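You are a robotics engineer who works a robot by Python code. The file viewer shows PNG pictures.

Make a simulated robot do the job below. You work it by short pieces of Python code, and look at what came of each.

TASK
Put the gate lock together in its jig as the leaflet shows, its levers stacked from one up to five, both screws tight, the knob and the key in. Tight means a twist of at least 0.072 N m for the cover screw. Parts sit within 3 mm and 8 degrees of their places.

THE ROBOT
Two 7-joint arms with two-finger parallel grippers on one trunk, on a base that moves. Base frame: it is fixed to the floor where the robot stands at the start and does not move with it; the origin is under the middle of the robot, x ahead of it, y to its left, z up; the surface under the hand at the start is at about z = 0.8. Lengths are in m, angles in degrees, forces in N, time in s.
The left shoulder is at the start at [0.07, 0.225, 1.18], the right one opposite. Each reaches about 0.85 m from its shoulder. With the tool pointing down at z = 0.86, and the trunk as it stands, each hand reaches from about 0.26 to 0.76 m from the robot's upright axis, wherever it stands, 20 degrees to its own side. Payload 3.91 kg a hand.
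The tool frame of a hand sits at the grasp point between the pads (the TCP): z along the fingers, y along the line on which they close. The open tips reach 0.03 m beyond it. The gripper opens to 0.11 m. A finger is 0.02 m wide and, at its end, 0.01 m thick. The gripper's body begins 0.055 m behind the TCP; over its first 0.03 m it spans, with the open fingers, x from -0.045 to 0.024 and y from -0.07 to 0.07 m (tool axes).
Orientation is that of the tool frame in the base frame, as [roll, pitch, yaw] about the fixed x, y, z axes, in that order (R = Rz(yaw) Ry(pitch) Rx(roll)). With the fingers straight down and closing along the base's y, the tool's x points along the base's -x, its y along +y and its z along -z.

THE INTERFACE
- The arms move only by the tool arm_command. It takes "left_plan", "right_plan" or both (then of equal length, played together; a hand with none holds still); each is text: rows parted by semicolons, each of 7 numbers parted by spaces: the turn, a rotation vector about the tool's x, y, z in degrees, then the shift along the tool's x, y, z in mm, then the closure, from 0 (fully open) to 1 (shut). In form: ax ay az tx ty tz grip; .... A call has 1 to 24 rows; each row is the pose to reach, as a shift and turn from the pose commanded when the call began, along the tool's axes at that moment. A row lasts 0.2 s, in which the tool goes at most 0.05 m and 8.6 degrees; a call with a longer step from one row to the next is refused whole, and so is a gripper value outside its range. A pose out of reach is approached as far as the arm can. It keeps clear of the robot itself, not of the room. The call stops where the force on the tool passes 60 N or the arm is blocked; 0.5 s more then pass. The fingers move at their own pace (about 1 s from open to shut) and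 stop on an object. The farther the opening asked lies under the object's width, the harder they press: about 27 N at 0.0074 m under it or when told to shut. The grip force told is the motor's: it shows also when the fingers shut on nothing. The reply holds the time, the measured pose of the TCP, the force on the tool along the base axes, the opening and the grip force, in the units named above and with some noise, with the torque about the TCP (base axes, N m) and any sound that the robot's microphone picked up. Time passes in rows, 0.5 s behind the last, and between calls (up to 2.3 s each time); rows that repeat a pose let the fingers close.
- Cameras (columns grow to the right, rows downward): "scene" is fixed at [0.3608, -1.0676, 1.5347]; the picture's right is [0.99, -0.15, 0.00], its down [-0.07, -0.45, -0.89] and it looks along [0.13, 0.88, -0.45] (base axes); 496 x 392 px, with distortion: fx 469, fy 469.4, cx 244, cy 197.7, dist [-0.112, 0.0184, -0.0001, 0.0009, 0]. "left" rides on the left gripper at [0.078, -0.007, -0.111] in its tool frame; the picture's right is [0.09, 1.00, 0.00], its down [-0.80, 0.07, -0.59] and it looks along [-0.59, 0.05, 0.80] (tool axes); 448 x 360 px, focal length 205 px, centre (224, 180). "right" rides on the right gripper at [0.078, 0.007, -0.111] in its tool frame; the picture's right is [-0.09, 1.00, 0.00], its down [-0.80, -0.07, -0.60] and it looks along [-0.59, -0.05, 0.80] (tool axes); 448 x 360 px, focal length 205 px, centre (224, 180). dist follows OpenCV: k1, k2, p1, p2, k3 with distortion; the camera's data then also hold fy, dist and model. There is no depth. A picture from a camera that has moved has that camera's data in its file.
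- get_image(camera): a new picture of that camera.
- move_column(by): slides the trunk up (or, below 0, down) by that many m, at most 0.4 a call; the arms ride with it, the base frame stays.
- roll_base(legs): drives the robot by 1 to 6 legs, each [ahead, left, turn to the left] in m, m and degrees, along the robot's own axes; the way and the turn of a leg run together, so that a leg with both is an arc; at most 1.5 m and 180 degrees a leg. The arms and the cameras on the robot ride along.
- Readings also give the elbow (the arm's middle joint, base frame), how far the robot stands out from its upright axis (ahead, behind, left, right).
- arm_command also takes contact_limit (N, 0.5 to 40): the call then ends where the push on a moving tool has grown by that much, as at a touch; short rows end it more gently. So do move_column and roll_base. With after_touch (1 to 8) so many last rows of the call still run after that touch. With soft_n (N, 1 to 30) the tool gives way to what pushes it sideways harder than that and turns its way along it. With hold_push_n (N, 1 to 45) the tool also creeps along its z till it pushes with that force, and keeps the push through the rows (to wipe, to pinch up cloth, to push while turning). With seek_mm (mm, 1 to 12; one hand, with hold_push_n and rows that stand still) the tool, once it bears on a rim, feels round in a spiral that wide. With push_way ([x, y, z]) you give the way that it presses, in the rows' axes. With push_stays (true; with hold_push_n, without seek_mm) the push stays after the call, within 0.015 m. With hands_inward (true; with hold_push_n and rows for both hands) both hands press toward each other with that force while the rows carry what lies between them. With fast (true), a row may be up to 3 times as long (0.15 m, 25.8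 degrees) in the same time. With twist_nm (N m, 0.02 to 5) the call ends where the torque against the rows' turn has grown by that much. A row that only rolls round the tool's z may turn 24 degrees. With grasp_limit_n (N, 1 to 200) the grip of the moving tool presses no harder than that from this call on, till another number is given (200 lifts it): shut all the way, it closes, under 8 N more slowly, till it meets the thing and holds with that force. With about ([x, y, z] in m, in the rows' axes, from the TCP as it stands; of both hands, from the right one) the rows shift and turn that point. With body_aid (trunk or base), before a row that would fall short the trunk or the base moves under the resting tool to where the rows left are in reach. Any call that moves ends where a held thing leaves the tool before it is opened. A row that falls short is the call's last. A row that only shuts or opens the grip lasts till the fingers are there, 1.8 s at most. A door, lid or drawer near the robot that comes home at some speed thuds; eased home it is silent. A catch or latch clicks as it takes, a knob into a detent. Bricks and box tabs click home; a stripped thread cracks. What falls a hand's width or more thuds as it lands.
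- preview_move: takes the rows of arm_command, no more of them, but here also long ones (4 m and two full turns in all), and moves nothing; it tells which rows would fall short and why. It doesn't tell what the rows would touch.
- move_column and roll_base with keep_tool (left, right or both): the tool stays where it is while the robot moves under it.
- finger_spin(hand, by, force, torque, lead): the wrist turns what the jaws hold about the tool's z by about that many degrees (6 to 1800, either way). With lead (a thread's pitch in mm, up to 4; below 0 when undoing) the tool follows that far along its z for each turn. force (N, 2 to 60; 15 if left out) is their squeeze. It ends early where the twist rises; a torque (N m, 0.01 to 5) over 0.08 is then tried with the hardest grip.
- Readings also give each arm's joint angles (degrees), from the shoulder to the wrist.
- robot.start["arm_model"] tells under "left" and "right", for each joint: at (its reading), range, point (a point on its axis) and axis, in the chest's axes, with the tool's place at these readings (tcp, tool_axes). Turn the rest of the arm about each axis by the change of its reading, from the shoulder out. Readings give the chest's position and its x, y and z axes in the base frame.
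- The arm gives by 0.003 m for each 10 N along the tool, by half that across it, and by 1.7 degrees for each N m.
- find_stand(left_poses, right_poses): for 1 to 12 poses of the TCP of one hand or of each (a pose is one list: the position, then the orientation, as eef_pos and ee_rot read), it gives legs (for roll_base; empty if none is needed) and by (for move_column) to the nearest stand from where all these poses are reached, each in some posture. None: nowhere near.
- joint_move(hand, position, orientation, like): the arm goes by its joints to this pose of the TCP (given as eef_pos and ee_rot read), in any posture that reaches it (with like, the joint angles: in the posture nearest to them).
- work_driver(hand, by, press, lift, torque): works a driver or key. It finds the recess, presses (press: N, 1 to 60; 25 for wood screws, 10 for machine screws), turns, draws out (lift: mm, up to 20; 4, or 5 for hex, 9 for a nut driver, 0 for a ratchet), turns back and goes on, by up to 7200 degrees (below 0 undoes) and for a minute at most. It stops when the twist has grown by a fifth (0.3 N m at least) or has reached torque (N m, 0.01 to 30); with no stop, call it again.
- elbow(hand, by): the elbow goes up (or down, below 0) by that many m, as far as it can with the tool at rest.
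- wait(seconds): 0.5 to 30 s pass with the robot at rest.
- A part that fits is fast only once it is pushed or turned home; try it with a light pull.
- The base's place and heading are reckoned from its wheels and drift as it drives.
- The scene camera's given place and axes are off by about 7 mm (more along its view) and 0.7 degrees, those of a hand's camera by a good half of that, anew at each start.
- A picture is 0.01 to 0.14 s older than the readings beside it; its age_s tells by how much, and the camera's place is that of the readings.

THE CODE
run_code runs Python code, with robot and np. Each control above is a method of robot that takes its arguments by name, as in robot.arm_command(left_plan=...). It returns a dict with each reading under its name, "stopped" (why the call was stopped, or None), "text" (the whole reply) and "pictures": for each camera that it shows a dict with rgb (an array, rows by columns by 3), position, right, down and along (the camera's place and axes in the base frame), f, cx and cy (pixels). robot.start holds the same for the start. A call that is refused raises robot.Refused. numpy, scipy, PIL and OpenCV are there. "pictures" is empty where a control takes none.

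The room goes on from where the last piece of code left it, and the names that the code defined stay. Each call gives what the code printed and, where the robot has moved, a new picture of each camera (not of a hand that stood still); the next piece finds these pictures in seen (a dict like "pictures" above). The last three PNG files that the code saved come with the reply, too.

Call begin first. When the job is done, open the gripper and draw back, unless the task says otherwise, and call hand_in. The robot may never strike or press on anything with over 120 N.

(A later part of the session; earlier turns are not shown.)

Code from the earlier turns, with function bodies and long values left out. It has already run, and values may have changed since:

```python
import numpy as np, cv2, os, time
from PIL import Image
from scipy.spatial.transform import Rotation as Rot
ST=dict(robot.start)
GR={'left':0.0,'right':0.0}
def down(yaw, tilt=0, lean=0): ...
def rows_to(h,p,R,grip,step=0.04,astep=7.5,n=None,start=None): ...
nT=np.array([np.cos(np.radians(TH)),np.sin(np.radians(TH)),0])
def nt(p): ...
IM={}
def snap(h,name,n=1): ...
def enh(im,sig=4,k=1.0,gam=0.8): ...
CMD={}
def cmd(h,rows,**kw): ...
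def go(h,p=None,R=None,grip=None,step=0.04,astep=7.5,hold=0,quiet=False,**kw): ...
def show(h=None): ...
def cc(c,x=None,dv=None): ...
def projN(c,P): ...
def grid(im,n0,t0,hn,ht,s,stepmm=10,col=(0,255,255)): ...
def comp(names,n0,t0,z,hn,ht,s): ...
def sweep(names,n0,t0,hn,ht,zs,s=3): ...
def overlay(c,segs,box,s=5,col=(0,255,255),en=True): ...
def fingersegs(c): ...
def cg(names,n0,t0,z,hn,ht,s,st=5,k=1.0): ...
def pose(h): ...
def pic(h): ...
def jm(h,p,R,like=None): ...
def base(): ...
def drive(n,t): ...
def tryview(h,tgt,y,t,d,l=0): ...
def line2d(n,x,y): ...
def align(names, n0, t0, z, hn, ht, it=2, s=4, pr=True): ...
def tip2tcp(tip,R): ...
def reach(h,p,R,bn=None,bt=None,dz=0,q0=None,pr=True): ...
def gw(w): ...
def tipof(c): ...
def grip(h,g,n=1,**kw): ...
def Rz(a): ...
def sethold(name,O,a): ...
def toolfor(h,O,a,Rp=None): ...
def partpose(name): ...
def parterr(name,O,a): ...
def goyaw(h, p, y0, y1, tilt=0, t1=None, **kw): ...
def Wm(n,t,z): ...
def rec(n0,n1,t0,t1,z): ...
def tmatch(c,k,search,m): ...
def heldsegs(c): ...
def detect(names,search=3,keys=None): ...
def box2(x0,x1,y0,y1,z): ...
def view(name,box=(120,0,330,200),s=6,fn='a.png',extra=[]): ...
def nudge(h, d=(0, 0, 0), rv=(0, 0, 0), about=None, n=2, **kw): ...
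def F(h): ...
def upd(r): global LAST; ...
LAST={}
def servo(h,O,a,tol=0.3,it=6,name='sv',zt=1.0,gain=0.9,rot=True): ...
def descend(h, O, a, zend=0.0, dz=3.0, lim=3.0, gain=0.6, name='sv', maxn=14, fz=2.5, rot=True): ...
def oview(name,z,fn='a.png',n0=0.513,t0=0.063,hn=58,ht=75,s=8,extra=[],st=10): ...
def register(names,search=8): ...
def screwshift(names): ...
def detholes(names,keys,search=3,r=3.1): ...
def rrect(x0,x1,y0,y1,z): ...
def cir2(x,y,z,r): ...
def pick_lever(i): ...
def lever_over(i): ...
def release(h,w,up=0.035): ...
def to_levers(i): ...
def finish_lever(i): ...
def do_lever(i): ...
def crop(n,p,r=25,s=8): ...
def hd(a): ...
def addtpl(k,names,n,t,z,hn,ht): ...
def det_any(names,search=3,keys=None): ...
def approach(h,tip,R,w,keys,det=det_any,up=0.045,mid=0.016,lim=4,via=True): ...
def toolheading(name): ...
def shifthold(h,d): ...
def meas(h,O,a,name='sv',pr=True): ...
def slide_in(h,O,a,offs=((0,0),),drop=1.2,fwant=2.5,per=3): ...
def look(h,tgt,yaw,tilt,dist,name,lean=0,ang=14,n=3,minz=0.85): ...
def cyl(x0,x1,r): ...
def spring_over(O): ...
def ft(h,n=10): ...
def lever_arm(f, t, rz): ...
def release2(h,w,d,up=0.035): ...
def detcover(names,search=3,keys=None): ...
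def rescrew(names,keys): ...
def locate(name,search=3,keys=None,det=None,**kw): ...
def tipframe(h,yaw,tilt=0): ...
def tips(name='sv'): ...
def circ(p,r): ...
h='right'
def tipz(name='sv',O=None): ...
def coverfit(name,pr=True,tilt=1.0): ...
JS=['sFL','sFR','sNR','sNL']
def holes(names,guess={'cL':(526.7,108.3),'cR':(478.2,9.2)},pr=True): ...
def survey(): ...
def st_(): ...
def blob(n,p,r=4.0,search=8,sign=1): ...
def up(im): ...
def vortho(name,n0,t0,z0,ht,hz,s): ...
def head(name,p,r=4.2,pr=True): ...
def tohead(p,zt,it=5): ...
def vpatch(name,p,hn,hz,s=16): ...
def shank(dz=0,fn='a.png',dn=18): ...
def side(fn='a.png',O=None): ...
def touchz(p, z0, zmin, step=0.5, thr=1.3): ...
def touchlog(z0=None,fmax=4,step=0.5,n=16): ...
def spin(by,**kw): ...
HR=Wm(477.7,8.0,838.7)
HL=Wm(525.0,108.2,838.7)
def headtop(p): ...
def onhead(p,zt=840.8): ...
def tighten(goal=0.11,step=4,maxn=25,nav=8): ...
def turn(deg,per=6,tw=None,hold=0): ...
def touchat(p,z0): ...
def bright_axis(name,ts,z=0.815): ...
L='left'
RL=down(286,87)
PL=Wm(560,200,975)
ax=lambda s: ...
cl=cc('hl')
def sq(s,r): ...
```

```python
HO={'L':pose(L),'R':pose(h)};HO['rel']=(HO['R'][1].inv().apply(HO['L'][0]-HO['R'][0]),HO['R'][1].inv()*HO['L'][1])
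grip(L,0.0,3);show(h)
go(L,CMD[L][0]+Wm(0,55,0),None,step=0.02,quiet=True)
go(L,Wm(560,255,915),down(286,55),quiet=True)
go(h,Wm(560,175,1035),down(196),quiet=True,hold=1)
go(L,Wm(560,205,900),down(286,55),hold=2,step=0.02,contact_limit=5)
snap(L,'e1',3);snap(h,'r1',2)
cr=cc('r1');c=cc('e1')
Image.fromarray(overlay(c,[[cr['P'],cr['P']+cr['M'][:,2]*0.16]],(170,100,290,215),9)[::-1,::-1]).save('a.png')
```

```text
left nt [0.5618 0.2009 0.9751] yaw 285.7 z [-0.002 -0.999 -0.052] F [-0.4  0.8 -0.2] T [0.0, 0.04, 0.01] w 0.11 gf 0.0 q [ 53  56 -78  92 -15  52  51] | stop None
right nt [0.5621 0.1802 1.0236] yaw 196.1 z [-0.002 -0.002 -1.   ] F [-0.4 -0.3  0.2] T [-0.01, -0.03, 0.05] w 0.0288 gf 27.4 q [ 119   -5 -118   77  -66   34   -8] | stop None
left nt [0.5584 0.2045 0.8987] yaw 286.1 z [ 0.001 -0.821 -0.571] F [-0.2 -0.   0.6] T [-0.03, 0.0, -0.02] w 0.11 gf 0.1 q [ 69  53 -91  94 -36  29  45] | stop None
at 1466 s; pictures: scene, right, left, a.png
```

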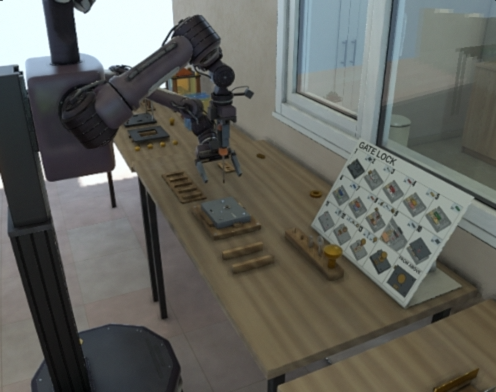

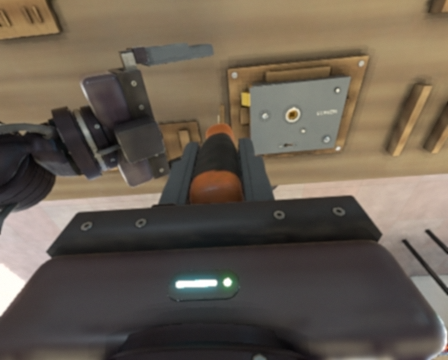

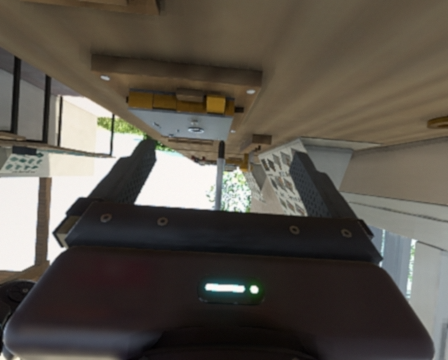

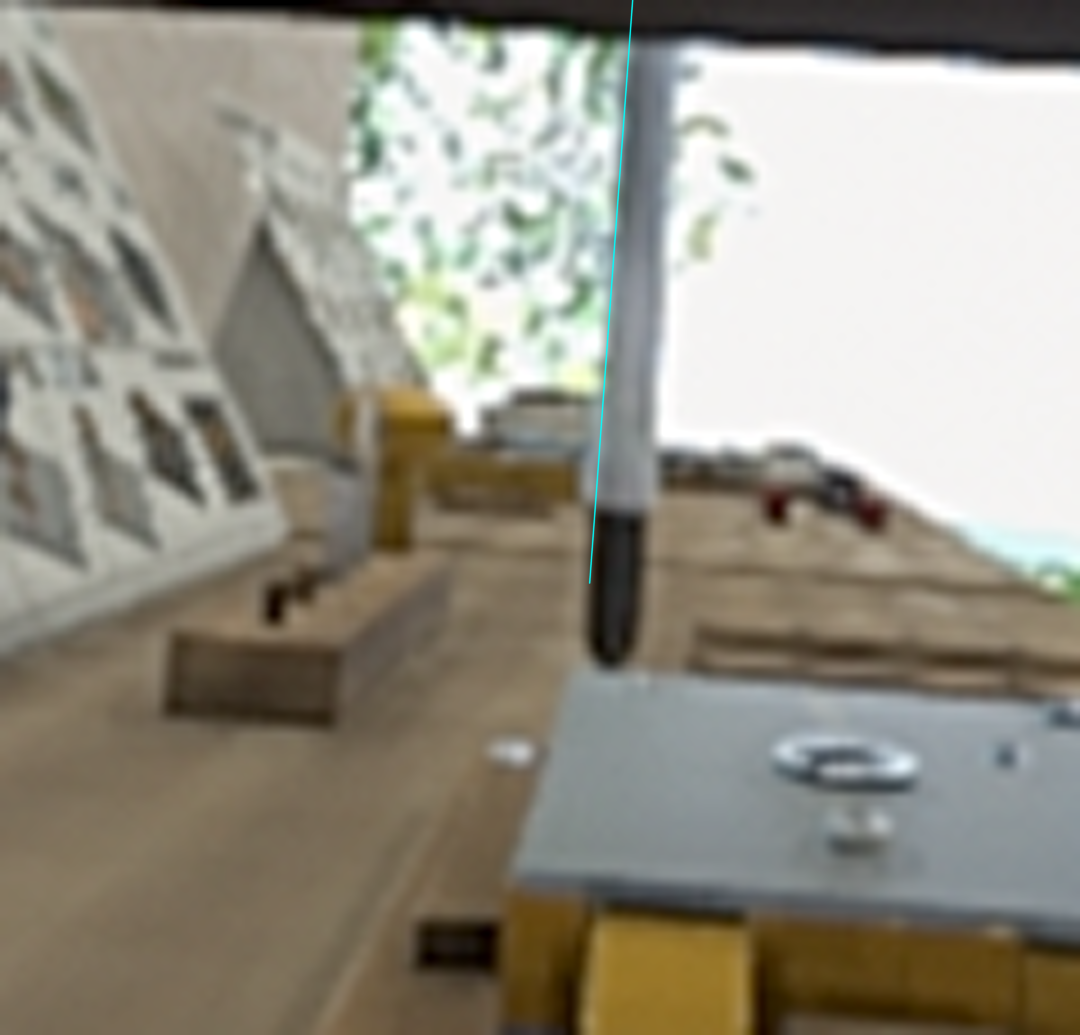

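```python
def tipn(name,p,z0=2,z1=9):
    # n of the dark bit, z0..z1 mm above its end p
    s=16;uv=vpatch(name,p,8,14,s);a=cv2.remap(IM[name]['rgb'],uv[...,0],uv[...,1],cv2.INTER_CUBIC).astype(np.float32).mean(2)
    row=a[(14-z1)*s:(14-z0)*s].mean(0);th=(row.min()+min(row[:16].mean(),row[-16:].mean()))/2;w=np.clip(th-row,0,None)
    x=(w*np.arange(len(w))).sum()/w.sum();col=a[:,int(x)-8:int(x)+8].mean(1);lo=col[(14-z1)*s:(14-z0)*s].mean();hi=col[(14+4)*s:(14+7)*s].mean()
    j=(14-z0)*s+np.argmax(col[(14-z0)*s:]>(lo+hi)/2)
    return nt(p)[0]*1000+x/s-8,p[2]*1000-(j/s-14),a
rec=[];ims=[]
go(h,Wm(560,175,1041),down(196),quiet=True,hold=1)
for yw in(196,151,106,61,16,106,196,241):
    goyaw(h,Wm(560,175,1041),np.degrees(np.arctan2(-CMD[h][1].as_matrix()[1,0],-CMD[h][1].as_matrix()[0,0]))%360,yw,0);upd(robot.wait(seconds=0.5))
    snap(h,'r1',2);cr=locate('r1',6,JS,pr=False);snap(L,'e1',3);locate('e1',5,JS,pr=False)
    p=cr['P']+cr['M'][:,2]*0.168;n_,z_,a=tipn('e1',p);ims.append(a)
    rec.append((cr['P'].copy(),cr['M'].copy(),n_,z_));print(yw,'axis',(nt(p)*1000).round(1),'tip n,z',round(n_,2),round(z_,1),'dv',(nt(cr['dv'][:3])*1000).round(1),(nt(IM['e1']['dv'][:3])*1000).round(1))
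A=np.array([[M[:,0]@nT,M[:,1]@nT,1] for P,M,_,_ in rec]);b=np.array([n_-(P+M[:,2]*0.168)@nT*1000 for P,M,n_,_ in rec])
x=np.linalg.lstsq(A,b,rcond=None)[0];print('offset x,y, bias',x.round(2),'res',(b-A@x).round(2))
Image.fromarray(np.hstack(ims).clip(0,255).astype(np.uint8)).resize((1360,298)).save('a.png')
```

```text
196 axis [558.9 173.2 871.6] tip n,z 556.43 873.3 dv [-0.5 -1.3 -0.8] [-0.2 -0.5  0.8]
151 axis [558.5 173.  871.9] tip n,z 555.76 873.5 dv [-0.2 -0.1 -0.9] [-0.2 -0.5  0.8]
106 axis [559.4 173.9 873.6] tip n,z 558.33 873.7 dv [ 1.2 -1.5 -0.4] [-0.2 -0.5  1.1]
61 axis [559.5 173.  873.6] tip n,z 560.15 873.9 dv [ 1.4 -2.3  0. ] [-0.1 -0.6  1.1]
16 axis [558.8 173.2 872.5] tip n,z 561.18 873.8 dv [ 0.3 -2.2 -0.7] [-0.  -0.8  1. ]
106 axis [559.7 172.9 873.8] tip n,z 558.74 874.2 dv [ 0.9 -1.8 -0.7] [-0.1 -0.8  1. ]
196 axis [557.9 174.3 873.1] tip n,z 556.03 874.0 dv [ 0.  -1.6 -1. ] [-0.1 -0.6  1. ]
241 axis [558.3 174.3 873.1] tip n,z 557.07 874.5 dv [-0.9 -1.6 -0.5] [-0.1 -0.7  1.1]
offset x,y, bias [-2.32  1.   -0.07] res [-0.13 -0.29  0.02 -0.16  0.12  0.15  0.49 -0.21]
at 1486 s; pictures: scene, right, a.png
```

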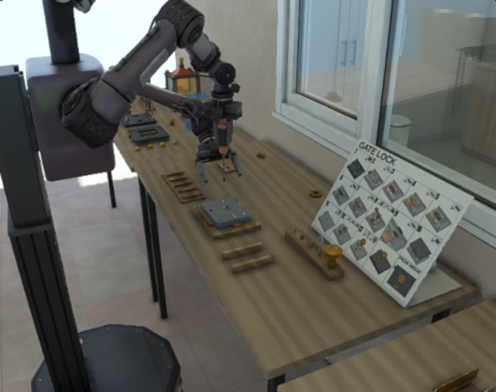

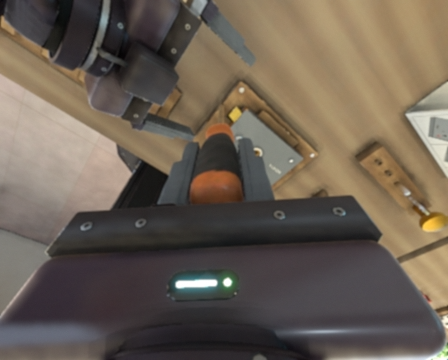

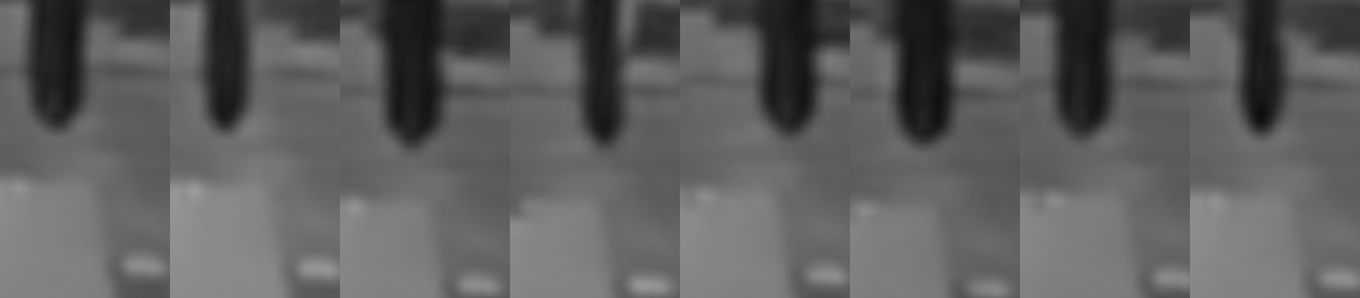

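```python
DOFF=np.array([-0.0023,0.0010,0.1673])
def cyaw(): 
    M=CMD[h][1].as_matrix();return np.degrees(np.arctan2(-M[1,0],-M[0,0]))%360
def dtip(c): return c['P']+c['M']@DOFF
goyaw(h,Wm(560,175,1041),cyaw(),196,0)
R=down(196)
go(h,Wm(525,108.2,865)-R.apply(DOFF),R,quiet=True,step=0.02)
go(L,Wm(525,160,893),down(286,52),quiet=True,step=0.02,contact_limit=5,hold=1)
def dservo(p,it=5):
    for j in range(it):
        snap(h,'sv',2);c=locate('sv',6,JS,pr=False);e=p-dtip(c);print(' err',(nt(e)*1000).round(1),F(h))
        if j and np.abs(nt(e))[:2].max()<0.0004 or j==it-1: break
        nudge(h,e*(1 if j==0 else 0.7),n=4,step=0.006)
def dview(p,fn='a.png'):
    snap(L,'l1',5);locate('l1',5,JS,pr=False);snap(h,'sv',4);c=locate('sv',6,JS,pr=False)
    uv=vpatch('l1',p+[0,0,0.008],12,14,22);a=enh(cv2.remap(IM['l1']['rgb'],uv[...,0],uv[...,1],cv2.INTER_CUBIC),16,0.7).copy();cv2.line(a,(264,0),(264,616),(0,255,255),1)
    u,v=projN(c,p).round().astype(int);b=overlay(c,[[dtip(c)]],(u-14,v-12,u+14,v+16),22)
    Image.fromarray(np.hstack([a,b])).save(fn)
dservo(HL+[0,0,0.009]);dview(HL)
```

```text
err [  1.2  -1.7 -17.4] [-0.1 -0.5 -1.4]
 err [-2.1  1.   1.5] [ 0.5  0.1 -0.8]
 err [-0.5 -0.6 -0.4] [-0.2  0.2 -1. ]
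 err [ 1.1 -0.2 -1. ] [-0.2  0.  -0.7]
 err [-0.1 -0.3 -0.2] [-0.1  0.1 -0.9]
at 1495 s; pictures: scene, right, left, a.png
```

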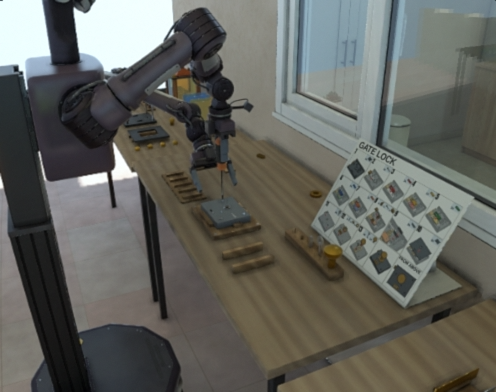

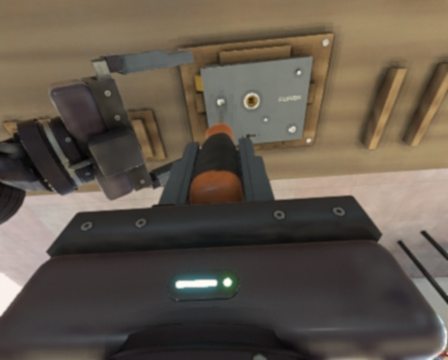

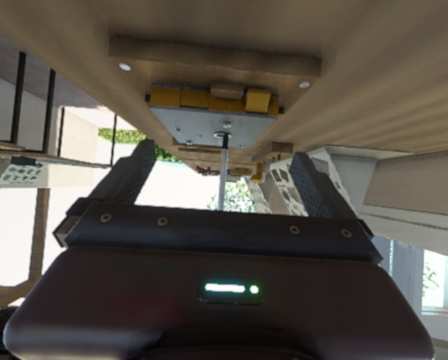

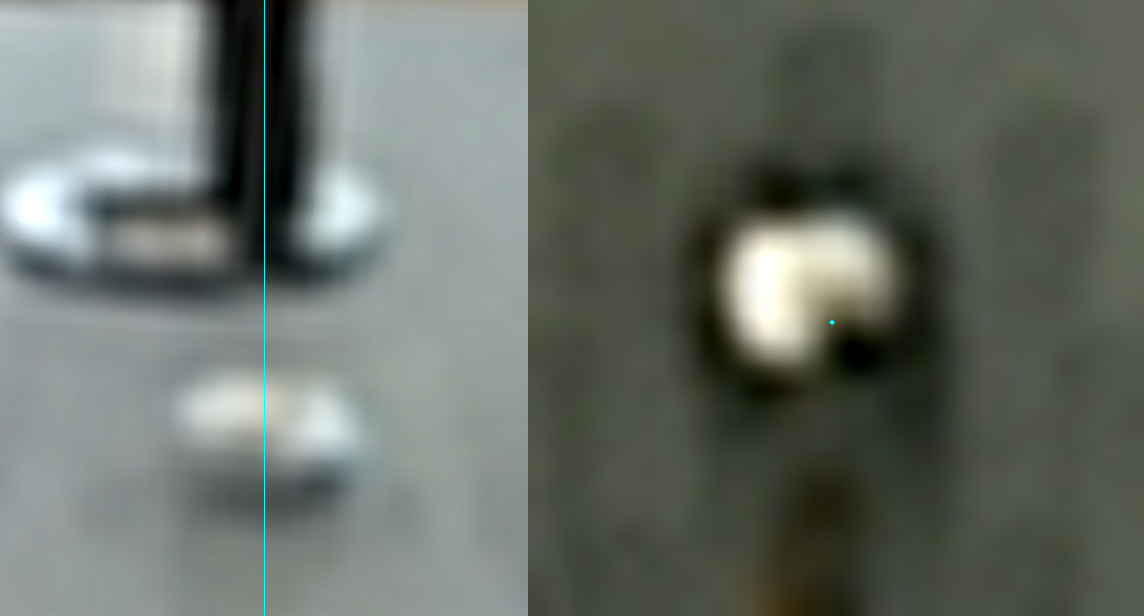

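```python
def dstate(tag=''):
    snap(h,'sv',2);c=locate('sv',6,JS,pr=False);p=nt(dtip(c))*1000
    print(tag,'tip',p.round(1),'F',F(h),'T',nt(np.array(ST['right_torque'])).round(2),'yaw %.1f'%cyaw(),ST['stopped'] or '',[l for l in LAST['text'].split('\n') if 'sound' in l or 'heard' in l] or '');return p
TG=np.array([525.3,109.2])
p=dstate()
for i in range(14):
    free=F(h)[2]<0.3
    nudge(h,Wm(*(0.5*(TG-p[:2])*free),-1.5 if p[2]>845.5 else -0.7),n=4);p=dstate()
    if F(h)[2]>3: break
dview(HL)
```

```text
tip [525.1 108.5 847.9] F [-0.1  0.1 -0.9] T [ 0.01  0.01 -0.02] yaw 196.1  
 tip [525.1 108.8 846.6] F [-0.2  0.  -1.2] T [-0.03 -0.02 -0.01] yaw 196.1  
 tip [524.6 108.7 844.7] F [-0.1  0.  -1. ] T [0.05 0.04 0.03] yaw 196.1  
 tip [525.5 109.1 844.3] F [-0.1  0.3 -0.8] T [-0.01  0.01 -0.02] yaw 196.1  
 tip [525.3 109.4 844.3] F [-0.1  0.  -0.9] T [0.   0.01 0.  ] yaw 196.1  
 tip [524.7 109.6 843.1] F [ 0.4 -0.1 -0.8] T [0.02 0.   0.02] yaw 196.1  
 tip [525.4 107.6 842.2] F [ 0.2  0.1 -0.8] T [0.01 0.01 0.  ] yaw 196.1  
 tip [525.5 108.3 841.8] F [-0.   0.2 -1. ] T [0.03 0.   0.02] yaw 196.1  
 tip [525.9 109.8 839.9] F [ 0.3  0.1 -0.9] T [-0.01  0.    0.  ] yaw 196.1  
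 tip [525.8 109.7 840. ] F [-0.3 -0.4 -0.9] T [-0.05  0.01  0.02] yaw 196.1  
 tip [525.2 109.2 839.2] F [-0.4 -0.2  1.1] T [-0.07  0.06 -0.04] yaw 196.1  
 tip [525.3 109.2 839.3] F [-0.5 -0.2  1.2] T [-0.05 -0.01 -0.02] yaw 196.1  
 tip [525.1 109.3 839.7] F [-0.6 -0.8  2.8] T [-0.01  0.13  0.02] yaw 196.1  
 tip [525.2 109.5 840. ] F [-0.1 -0.9  4.7] T [-0.06  0.07  0.  ] yaw 196.1
at 1507 s; pictures: scene, right, a.png
```

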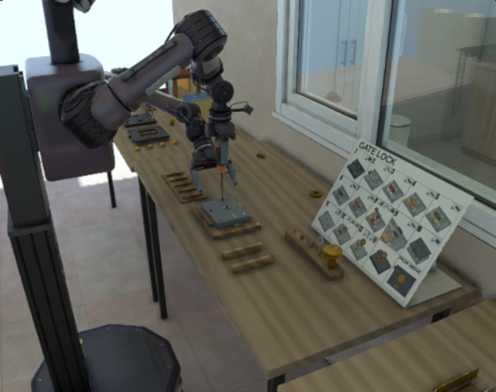

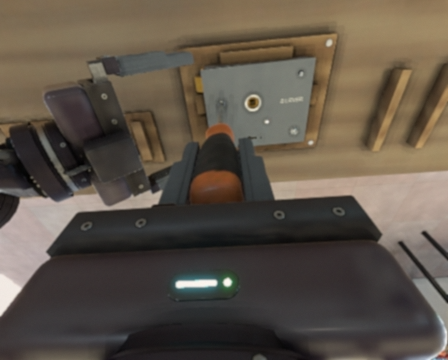

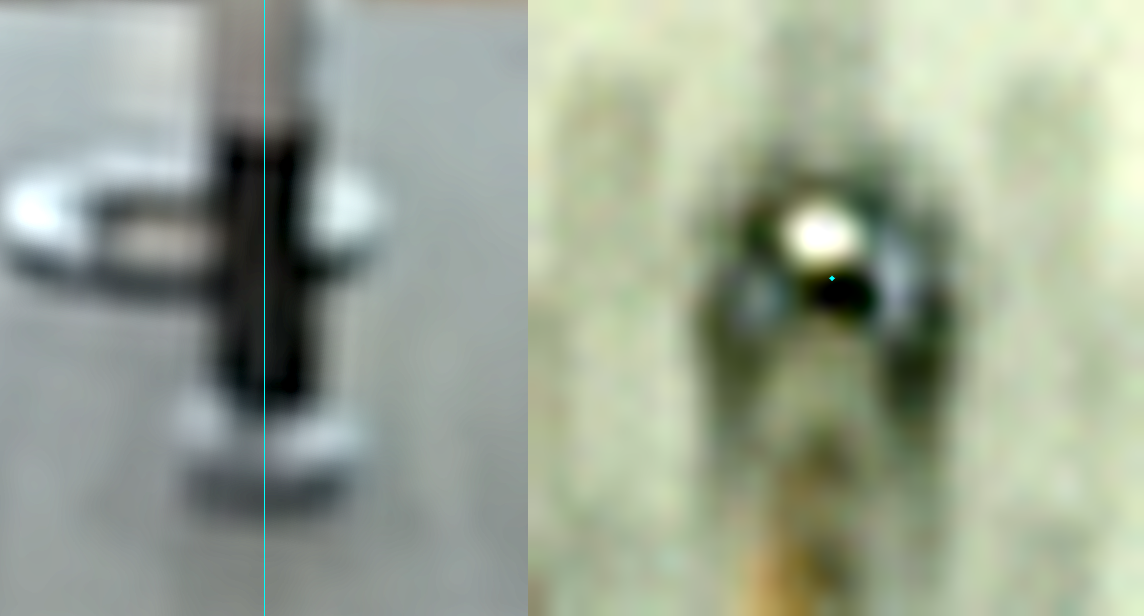

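```python
def press(want=9):
    for i in range(5):
        f=F(h)
        if abs(f[2]-want)<1.5 and np.abs(f[:2]).max()<1: break
        nudge(h,Wm(np.clip(f[0]*0.4,-0.5,0.5),np.clip(f[1]*0.4,-0.5,0.5),np.clip((f[2]-want)*0.25,-1,1)),n=4)
def twist(n=6):
    f,t=ft(h,n);r_=nt(pose(h)[1].apply(DOFF));return t[2]-(r_[0]*f[1]-r_[1]*f[0])-TZ0,f
def dturn(deg,tw=0.2):
    p,R=CMD[h];tipc=p+R.apply(DOFF);dR=Rot.from_rotvec([0,0,-deg],degrees=True)
    n=max(1,int(np.ceil(abs(deg)/1.5)));p1=tipc+dR.apply(p-tipc);rows=rows_to(h,p1,dR*R,GR[h],n=n,start=CMD[h]);rows+=[rows[-1]]
    r=cmd(h,rows,**({} if tw is None else {'twist_nm':tw}))
    if not r['stopped']: CMD[h]=(p1,dR*R)
    return r
def sounds(r): return [l for l in r['text'].split('\n') if not l.startswith(('left_','right_','right joints','left joints','chest','robot x','stands','trunk','clock'))]
TZ0=0;press();TZ0=twist(16)[0];print('zero',round(TZ0,3),F(h))
tot=0
for i in range(14):
    r=dturn(2);tot+=2;t1=r['right_torque'][2];s=sounds(r);tz,f=twist(5)
    print(tot,'now',t1,'twist %.3f'%tz,'F',f.round(1),'z %.1f'%(pose(h)[0][2]*1000-167.3),s)
    if tz>0.095 or r['stopped']: break
    press()
```

```text
zero -0.002 [-0.5 -0.2  8.9]
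2 now 0.01 twist -0.012 F [-0.1 -0.8  9.1] z 838.8 []
4 now -0.02 twist -0.005 F [-0.  -0.2  9.2] z 838.5 []
6 now -0.03 twist -0.002 F [-0.4  0.2  7.3] z 838.5 []
8 now 0.03 twist 0.010 F [-0.5  0.3  9.6] z 838.5 []
10 now 0.02 twist 0.005 F [-0.6 -0.6  9.4] z 839.4 []
12 now -0.01 twist 0.014 F [ 0.1 -1.   8.8] z 840.2 []
14 now -0.01 twist 0.007 F [-0.7  0.1  8.8] z 839.6 []
16 now 0.0 twist 0.003 F [ 0.2 -0.2  9.1] z 839.6 []
18 now -0.03 twist 0.003 F [0.3 0.7 9.1] z 839.6 []
20 now 0.01 twist 0.010 F [0.  0.1 9.5] z 839.5 []
22 now 0.0 twist 0.001 F [0.4 0.6 8.8] z 839.5 []
24 now -0.03 twist 0.001 F [ 0.2  0.5 11.2] z 839.5 []
26 now -0.02 twist 0.003 F [0.6 0.7 6.8] z 839.6 []
28 now 0.02 twist -0.009 F [ 0.1 -0.2  9.2] z 838.3 []
at 1570 s; pictures: scene, right
```

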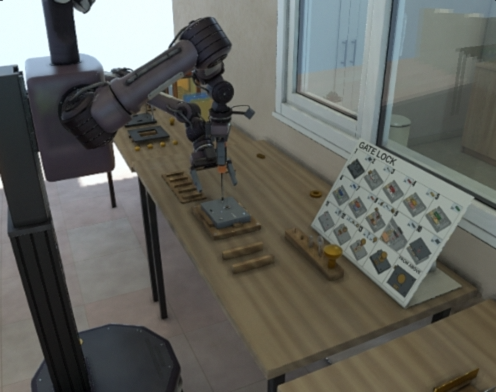

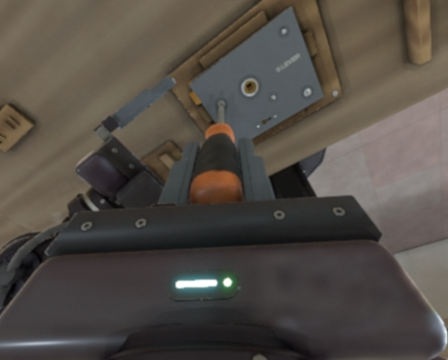

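```python
def bitz(p):
    snap(L,'l1',3);locate('l1',5,JS,pr=False);s=16;uv=vpatch('l1',p+[0,0,0.014],1,8,s)
    a=cv2.remap(IM['l1']['rgb'],uv[...,0],uv[...,1],cv2.INTER_CUBIC).astype(np.float32).mean(2).mean(1)
    g=np.gradient(cv2.GaussianBlur(a[:,None],(0,0),6).ravel());j=np.argmin(g[8:-8])+8
    return p[2]*1000+22-j/s
print(bitz(HL))
for i in range(20):
    r=dturn(5,0.12);tot+=5;t1=r['right_torque'][2];s=sounds(r);tz,f=twist(3)
    print(tot,'now',t1,'twist %.3f'%tz,'F',f.round(1),'bit %.1f'%bitz(HL),s)
    if tz>0.05 or r['stopped']: break
    press()
```

```text
854.575
33 now 0.01 twist 0.011 F [-0.2 -0.2  8.7] bit 854.6 []
38 now 0.02 twist -0.006 F [-0.4 -0.3  9.2] bit 854.6 []
43 now -0.01 twist -0.018 F [ 0.2 -0.1  8.6] bit 854.7 []
48 now 0.0 twist -0.046 F [-0.3 -0.   8.4] bit 854.3 []
53 now 0.04 twist 0.022 F [-0.9 -0.6  9.5] bit 853.7 []
58 now 0.06 twist 0.014 F [-0.2 -0.4  6.9] bit 853.7 []
63 now 0.05 twist 0.002 F [0.1 0.3 8.5] bit 853.7 []
68 now 0.02 twist 0.027 F [-0.2 -0.6  6.7] bit 853.7 []
73 now 0.06 twist 0.015 F [-1.1 -0.3 11.6] bit 853.8 []
78 now 0.1 twist 0.023 F [0.1 0.7 8.3] bit 853.6 []
83 now 0.01 twist 0.040 F [-0.6  0.6  8.8] bit 853.6 []
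88 now 0.08 twist 0.065 F [-0.4  0.9  9.4] bit 853.7 []
at 1609 s; pictures: scene, right
```

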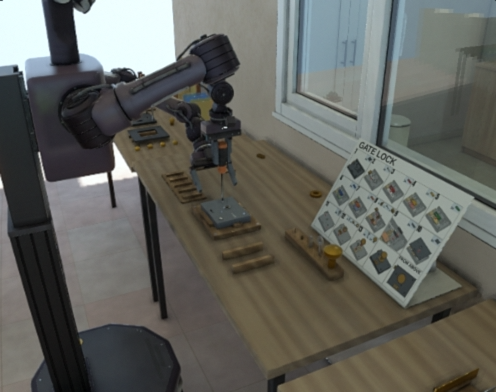

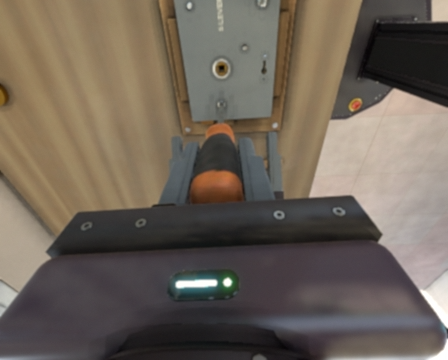

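```python
def finish(P,goal=0.105,n=14,step=4):
    global tot
    for i in range(n):
        r=dturn(step,0.14);tot+=step;t1=r['right_torque'][2];s=sounds(r);tz,f=twist(8)
        print(tot,'now',t1,'twist %.3f'%tz,'F',f.round(1),'bit %.1f'%bitz(P),s)
        if tz>goal:
            tz,f=twist(16);print('  again %.3f'%tz)
            if tz>goal-0.005: break
        if r['stopped']: break
        if abs(f[2]-10)>3 or np.abs(f[:2]).max()>1.5: press(10)
finish(HL,n=10)
```

```text
92 now 0.04 twist 0.024 F [-0.4  0.8  9.4] bit 853.6 []
96 now 0.07 twist 0.054 F [-1.  -0.  11.4] bit 853.8 []
100 now 0.03 twist 0.023 F [0.1 0.3 8.7] bit 853.6 []
104 now 0.02 twist 0.038 F [0.1 0.5 8.5] bit 853.6 []
108 now 0.12 twist 0.023 F [0.1 0.4 8.4] bit 853.6 []
112 now 0.06 twist 0.036 F [0.  0.4 7. ] bit 853.6 []
116 now 0.07 twist 0.069 F [0.1 0.7 8.7] bit 853.7 []
120 now 0.12 twist 0.044 F [-0.2  0.9  6.8] bit 853.7 []
124 now 0.01 twist 0.045 F [-0.4  0.3 -0.5] bit 853.8 ['stopped in row 4 (right hand): the torque grew by the amount asked; the commanded pose is now the measured one']
at 1661 s; pictures: scene, right
```

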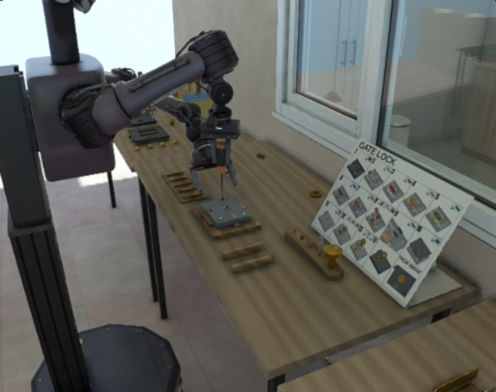

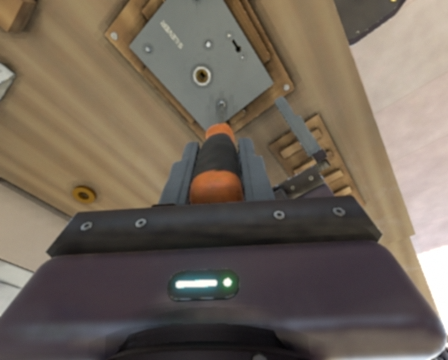

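```python
def myaw():
    M=pose(h)[1].as_matrix();return np.degrees(np.arctan2(-M[1,0],-M[0,0]))%360
def slowturn(deg,tw,per=0.5):
    p,R=CMD[h];tipc=p+R.apply(DOFF);dR=Rot.from_rotvec([0,0,-deg],degrees=True)
    n=int(np.ceil(abs(deg)/per));p1=tipc+dR.apply(p-tipc);rows=rows_to(h,p1,dR*R,GR[h],n=n,start=CMD[h])
    r=cmd(h,rows,twist_nm=tw)
    if not r['stopped']: CMD[h]=(p1,dR*R)
    return r
def probe(tw=0.10,back=2.5,fw=10):
    press(10);y0=myaw();dturn(-back,None);t0,f=twist(5);y1=myaw()
    r=slowturn(fw,tw);y2=myaw()
    print('from %.1f back to %.1f (twist %.3f, Fz %.1f) forward to %.1f'%(y0,y1,t0,f[2],y2),'now',r['right_torque'][2],sounds(r))
for i in range(3): probe()
snap(h,'h6',3)
Image.fromarray(np.hstack([overlay(n,[],(165,110,275,215),5) for n in['h5','h6']])).save('a.png')
```

```text
from 72.7 back to 75.1 (twist 0.000, Fz 6.9) forward to 74.1 now 0.1 ['stopped in row 4 (right hand): the torque grew by the amount asked; the commanded pose is now the measured one']
from 74.0 back to 76.2 (twist -0.001, Fz 9.1) forward to 70.8 now 0.09 ['stopped in row 13 (right hand): the torque grew by the amount asked; the commanded pose is now the measured one']
from 70.6 back to 73.2 (twist -0.003, Fz 9.3) forward to 70.8 now 0.01 ['stopped in row 6 (right hand): the torque grew by the amount asked; the commanded pose is now the measured one']
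at 1691 s; pictures: scene, a.png
```

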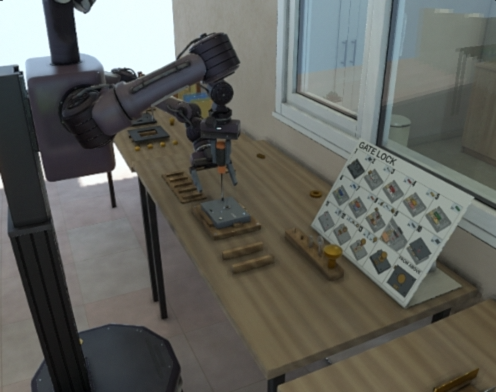

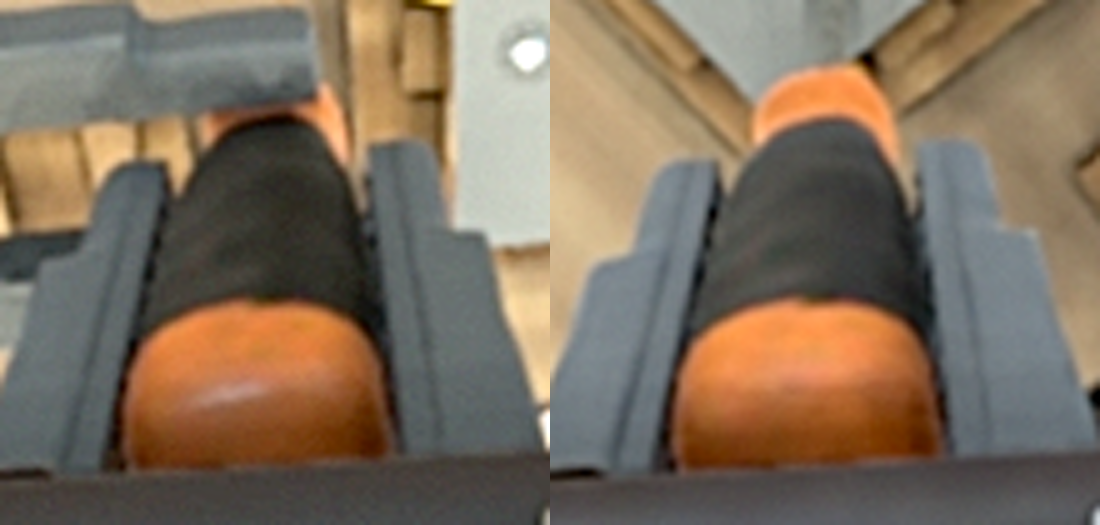

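```python
press(11)
out=[]
for i in range(24):
    r=dturn(0.5,None);t1=r['right_torque'][2];tz,f=twist(4);out.append((round(myaw(),1),t1,round(tz,3)))
    if sounds(r): print(sounds(r))
    if tz>0.115: break
print([tuple(float(x) for x in o) for o in out],f.round(1))
```

```text
[(70.3, 0.05, 0.051), (70.1, 0.11, 0.069), (69.3, 0.09, 0.069), (69.1, 0.07, 0.062), (68.2, 0.06, 0.075), (67.9, 0.12, 0.056), (67.5, 0.05, 0.061), (67.1, 0.06, 0.061), (66.5, 0.1, 0.079), (66.2, 0.06, 0.05), (65.6, 0.15, 0.078), (64.7, 0.02, 0.044), (64.4, 0.07, 0.064), (63.7, 0.12, 0.068), (63.4, 0.02, 0.015), (63.0, 0.04, 0.053), (62.7, 0.01, 0.074), (62.1, 0.08, 0.101), (61.6, 0.14, 0.067), (61.0, 0.22, 0.093), (60.5, 0.13, 0.076), (60.0, 0.1, 0.096), (59.5, 0.07, 0.119)] [-0.1 -0.1  9.6]
at 1756 s; pictures: scene, right
```

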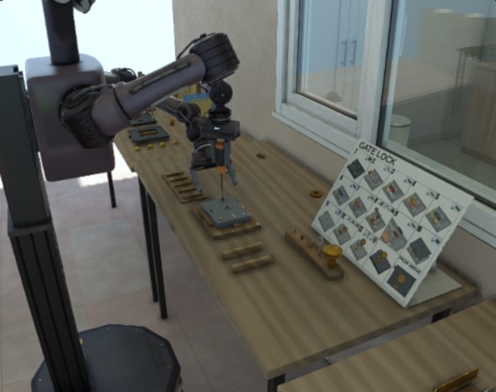

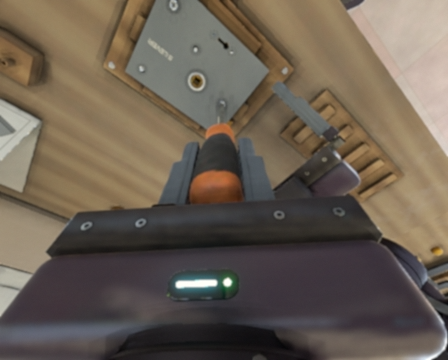

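```python
print([round(float(twist(8)[0]),3) for i in range(3)],'bit',bitz(HL))
dturn(-1.5,None);print('unloaded',round(float(twist(8)[0]),3))
nudge(h,Wm(0,0,3),n=3);print(F(h));nudge(h,Wm(0,0,4),n=3);print(F(h));nudge(h,Wm(0,0,18),n=2,step=0.008);print(F(h))
```

```text
[0.038, 0.02, 0.086] bit 853.7
unloaded -0.01
[-0.3  0.1  3. ]
[-0.1  0.1 -0.6]
[ 0.4 -0.3 -0.8]
at 1775 s; pictures: scene, right
```

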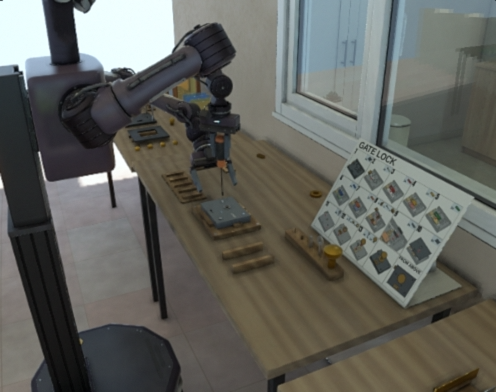

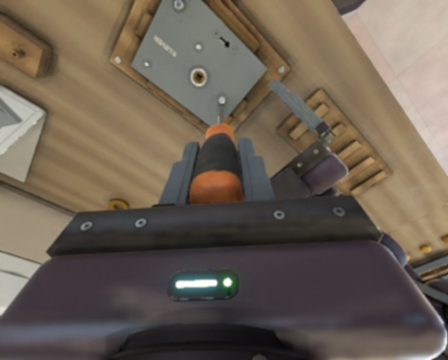

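```python
def engage(P,yaw,TG):
    R=down(yaw);tipc=Wm(TG[0],TG[1],858)
    goyaw(h,CMD[h][0],cyaw(),yaw,0)
    go(h,tipc-R.apply(DOFF),R,quiet=True,step=0.02)
    dservo(Wm(TG[0],TG[1],846),4)
    p=dstate()
    for i in range(16):
        free=F(h)[2]<0.3
        nudge(h,Wm(*(0.5*(TG-p[:2])*free),-0.9),n=4);snap(h,'sv',2);p=nt(dtip(locate('sv',6,JS,pr=False)))*1000
        if F(h)[2]>3: break
    press(11);dstate('in');print('bit',bitz(P))
def creep(P,deg,step=1.0,binn=10,goal=0.118):
    v=[];allv=[]
    for i in range(int(deg/step)):
        r=dturn(step,None);f=F(h);r_=nt(pose(h)[1].apply(DOFF));v.append(r['right_torque'][2]-(r_[0]*f[1]-r_[1]*f[0]));allv.append(v[-1])
        if sounds(r): print(sounds(r));return allv
        if len(v)==binn:
            print('yaw %.0f mean %.3f med %.3f sd %.3f max %.2f'%(myaw(),np.mean(v),np.median(v),np.std(v),max(v)),'F',F(h),'bit %.1f'%bitz(P));v=[]
            if np.mean(allv[-2*binn:])>goal or np.mean(allv[-binn:])>goal+0.015: break
            if abs(F(h)[2]-11)>3 or np.abs(F(h)[:2]).max()>1.5: press(11)
    return allv
engage(HL,153,np.array([525.3,109.0]))
vL=creep(HL,30)
```

```text
err [  0.5  -1.7 -11.3] [-0.2 -0.3 -0.9]
 err [-0.5  0.4 -0.7] [-0.4  0.1 -1.1]
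 err [-0.4  0.5 -0.2] [-0.2  0.2 -0.9]
 err [-0.  -1.5  1.7] [ 0.   0.  -0.7]
 tip [525.3 110.5 844.3] F [ 0.   0.  -0.7] T [ 0.04 -0.01 -0.01] yaw 153.0  
in tip [525.1 108.9 838. ] F [-0.7 -0.6 11.5] T [-0.04  0.12  0.02] yaw 153.0  
bit 853.7
yaw 143 mean 0.107 med 0.093 sd 0.052 max 0.20 F [-0.9 -1.2 14. ] bit 853.8
yaw 134 mean 0.156 med 0.159 sd 0.057 max 0.23 F [-0.7  0.  11.2] bit 853.7
at 1807 s; pictures: scene, right
```

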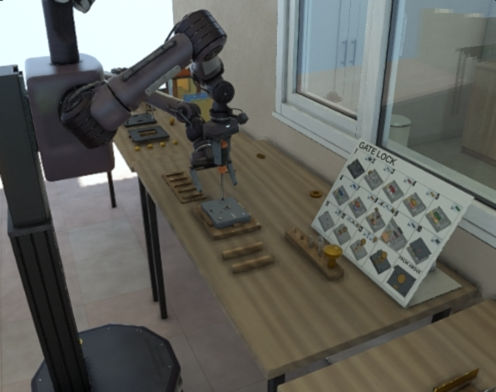

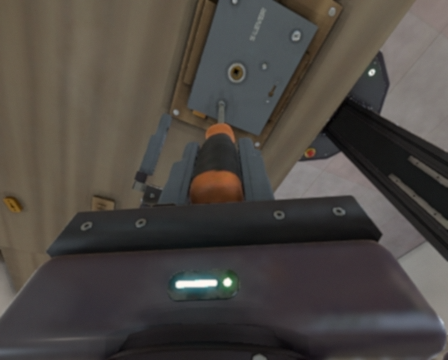

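```python
print(np.round(vL,2),'rest',round(float(twist(10)[0]),3))
dturn(-1.5,None)
nudge(h,Wm(0,0,3),n=3);nudge(h,Wm(0,0,4),n=3);print(F(h));nudge(h,Wm(0,0,20),n=2,step=0.008)
goyaw(h,CMD[h][0],cyaw(),196,0)
R=down(196);go(h,Wm(477.7,8.3,865)-R.apply(DOFF),R,quiet=True,step=0.02)
go(L,Wm(478,150,898),down(286,52),quiet=True,step=0.02,contact_limit=5)
go(L,Wm(478,75,898),down(286,52),quiet=True,step=0.02,contact_limit=5,hold=1)
dservo(Wm(477.9,8.6,847.5));dview(HR)
```

```text
[0.06 0.04 0.06 0.08 0.17 0.17 0.08 0.11 0.2  0.11 0.14 0.2  0.17 0.15 0.13 0.11 0.23 0.23 0.03 0.18] rest 0.062
[ 0.6 -0.4 -1.9]
 err [ -1.8  -3.  -15.1] [ 0.7 -0.1 -0.2]
 err [ 0.7 -0.5 -0.9] [-0.1 -0.  -0.8]
 err [ 0.2  0.7 -0.8] [ 0.1  0.1 -0.5]
 err [ 0.3 -0.6 -0.1] [ 0.2 -0.1 -1. ]
 err [ 0.3 -0.4 -0.2] [ 0.3 -0.2 -0.9]
at 1830 s; pictures: scene, right, left, a.png
```

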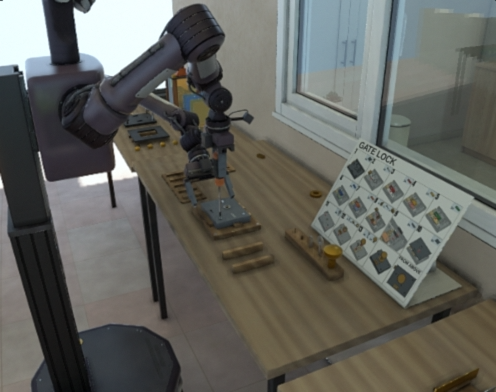

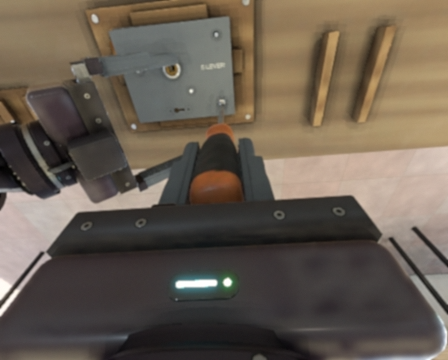

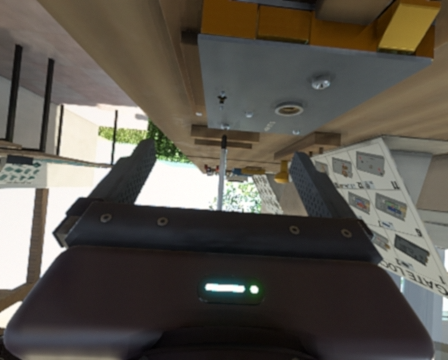

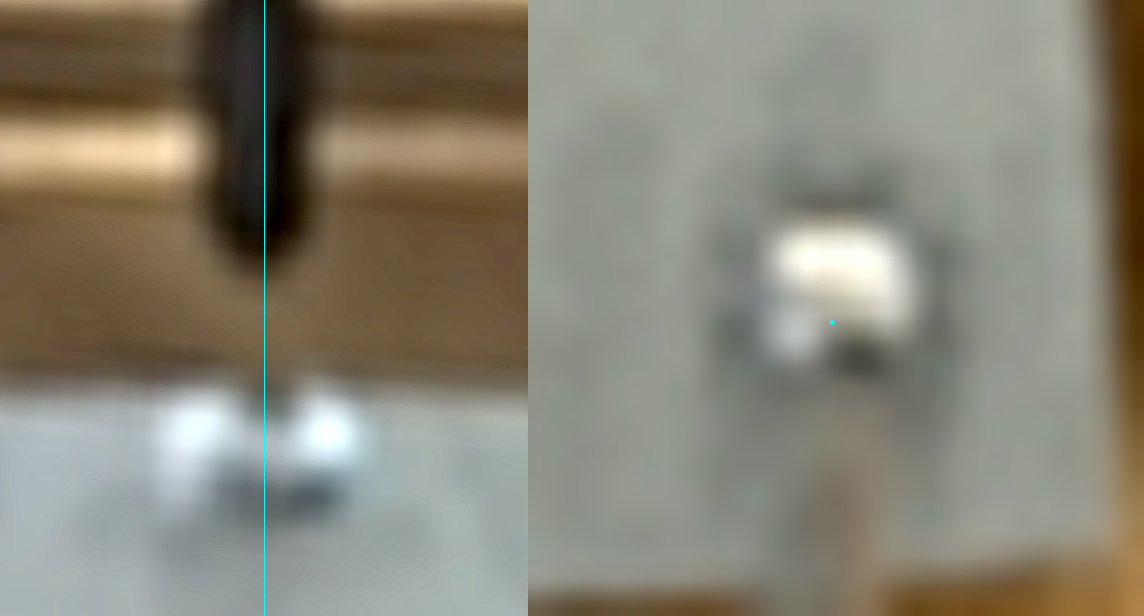

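```python
engage(HR,196,np.array([477.8,8.7]))
vR=creep(HR,100,step=2.0,binn=5,goal=0.07)
```

```text
err [ -1.1  -2.5 -10.6] [-0.7  0.2 -1.6]
 err [ 0.2 -1.2 -1.7] [-0.1 -0.2 -1.1]
 err [ 0.4 -0.8 -0.8] [ 0.2 -0.3 -0.9]
 err [-0.1  0.   0.8] [ 0.  -0.1 -1. ]
 tip [477.9   8.7 845.2] F [ 0.  -0.1 -1. ] T [ 0.01 -0.01 -0.01] yaw 196.0  
in tip [477.9   8.7 839.1] F [-0.9 -0.6  9.6] T [-0.09  0.14 -0.02] yaw 196.0  
bit 854.1375
yaw 186 mean -0.019 med -0.022 sd 0.013 max 0.00 F [ 0.8 -1.4  6.8] bit 854.3
yaw 176 mean 0.003 med 0.003 sd 0.013 max 0.02 F [0.9 0.4 2.3] bit 853.3
yaw 166 mean 0.003 med 0.008 sd 0.038 max 0.06 F [-0.2 -0.8 10.3] bit 853.3
yaw 156 mean 0.030 med 0.038 sd 0.018 max 0.05 F [ 0.2 -0.4  9.4] bit 853.3
yaw 146 mean 0.043 med 0.041 sd 0.011 max 0.06 F [-0.9  0.7 10.9] bit 853.4
yaw 136 mean 0.049 med 0.056 sd 0.013 max 0.06 F [-0.4  0.5  8.2] bit 853.3
yaw 126 mean 0.090 med 0.079 sd 0.021 max 0.12 F [ 0.2 -0.1  9.1] bit 853.2
at 1874 s; pictures: scene, right
```

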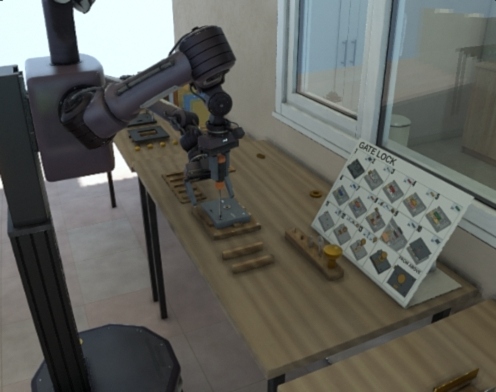

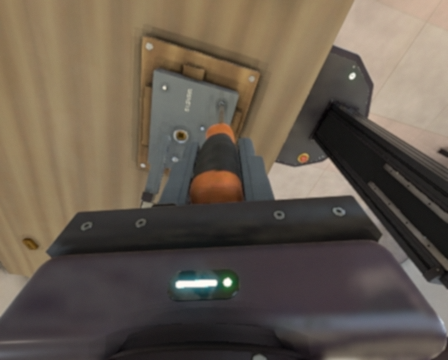

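```python
vR=creep(HR,70,step=1.0,binn=10,goal=0.12);print(np.round(vR[-20:],2))
```

```text
yaw 116 mean 0.053 med 0.053 sd 0.022 max 0.09 F [ 0.2 -0.6  9.7] bit 853.2
yaw 107 mean 0.064 med 0.063 sd 0.029 max 0.12 F [-2.6 -0.7 12.9] bit 853.3
yaw 96 mean 0.051 med 0.053 sd 0.029 max 0.11 F [-1.   0.3 10.1] bit 853.3
yaw 86 mean 0.103 med 0.105 sd 0.029 max 0.14 F [-1.9  0.9 10. ] bit 853.3
yaw 76 mean 0.104 med 0.104 sd 0.047 max 0.19 F [-0.7 -0.1 10.8] bit 853.2
yaw 66 mean 0.101 med 0.108 sd 0.042 max 0.16 F [-1.8 -0.   9.6] bit 853.3
yaw 57 mean 0.114 med 0.108 sd 0.037 max 0.19 F [-1.1  0.8 12.5] bit 853.3
[ 0.14  0.09  0.1   0.16  0.09 -0.    0.12  0.13  0.13  0.08  0.06  0.11  0.08  0.11  0.12  0.08  0.19  0.11  0.16  0.14]
at 1922 s; pictures: scene, right
```

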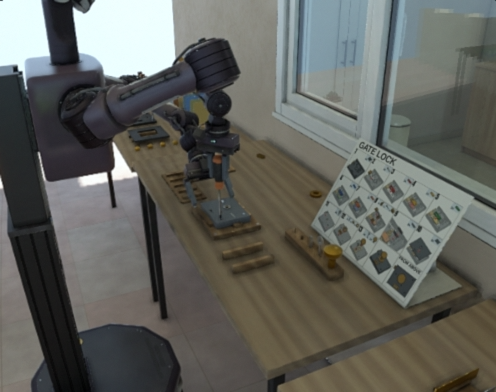

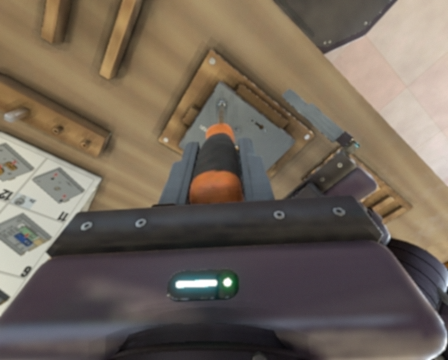

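```python
print([l for l in LAST['text'].split('\n') if 'allow' in l or 'right_joint' in l])
vR=creep(HR,20,step=1.0,binn=10,goal=0.125);print(np.round(vR[-20:],2))
```

```text
['right_joint angles: [119.5, 33.1, -114.9, 117.7, -71.5, 18.1, 131.3]', "right joints allow a turn about the tool's z of: [40.0, -310.0]"]
yaw 47 mean 0.145 med 0.159 sd 0.051 max 0.22 F [-1.6 -0.3 12.3] bit 853.3
[0.1  0.07 0.07 0.16 0.22 0.16 0.13 0.17 0.2  0.19]
at 1928 s; pictures: scene, right
```

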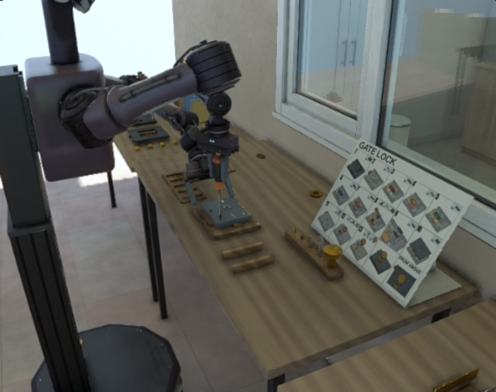

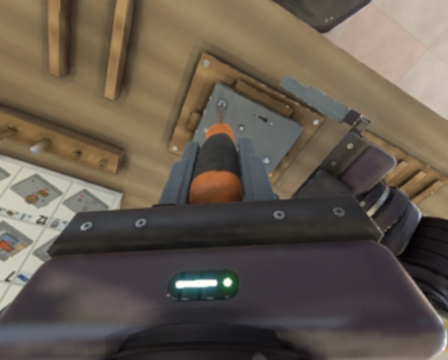

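```python
dturn(-1.5,None)
nudge(h,Wm(0,0,3),n=3);nudge(h,Wm(0,0,4),n=3);print(F(h));nudge(h,Wm(0,0,20),n=2,step=0.008)
go(L,Wm(478,150,898),down(286,52),quiet=True,step=0.02)
go(L,Wm(525,165,895),down(286,52),quiet=True,step=0.02)
goyaw(h,CMD[h][0],cyaw(),137,0)
R=down(137);go(h,Wm(525.3,109,865)-R.apply(DOFF),R,quiet=True,step=0.02)
engage(HL,137,np.array([525.3,109.0]))
vL=creep(HL,10,step=1.0,binn=10);print(np.round(vL,2))
```

```text
[-0.6  0.4 -1. ]
 err [ -1.2  -2.8 -10.5] [-0.2  0.9 -1.4]
 err [ 1.  -0.6 -0.6] [ 0.   0.3 -0.9]
 err [-0.6  1.1 -0.1] [ 0.2 -0.3 -1. ]
 err [ 0.2 -0.3  0. ] [ 0.1 -0.1 -0.7]
 tip [525.1 109.3 846. ] F [ 0.1 -0.1 -0.7] T [ 0.03 -0.01 -0.04] yaw 137.0  
in tip [525.  109.2 838. ] F [-0.1 -0.4  9.8] T [-0.08  0.09 -0.01] yaw 137.0  
bit 853.7625
yaw 127 mean 0.132 med 0.170 sd 0.080 max 0.22 F [ 0.3 -1.3  9.6] bit 853.6
[0.01 0.04 0.04 0.06 0.18 0.22 0.16 0.2  0.22 0.2 ]
at 1961 s; pictures: scene, right, left
```

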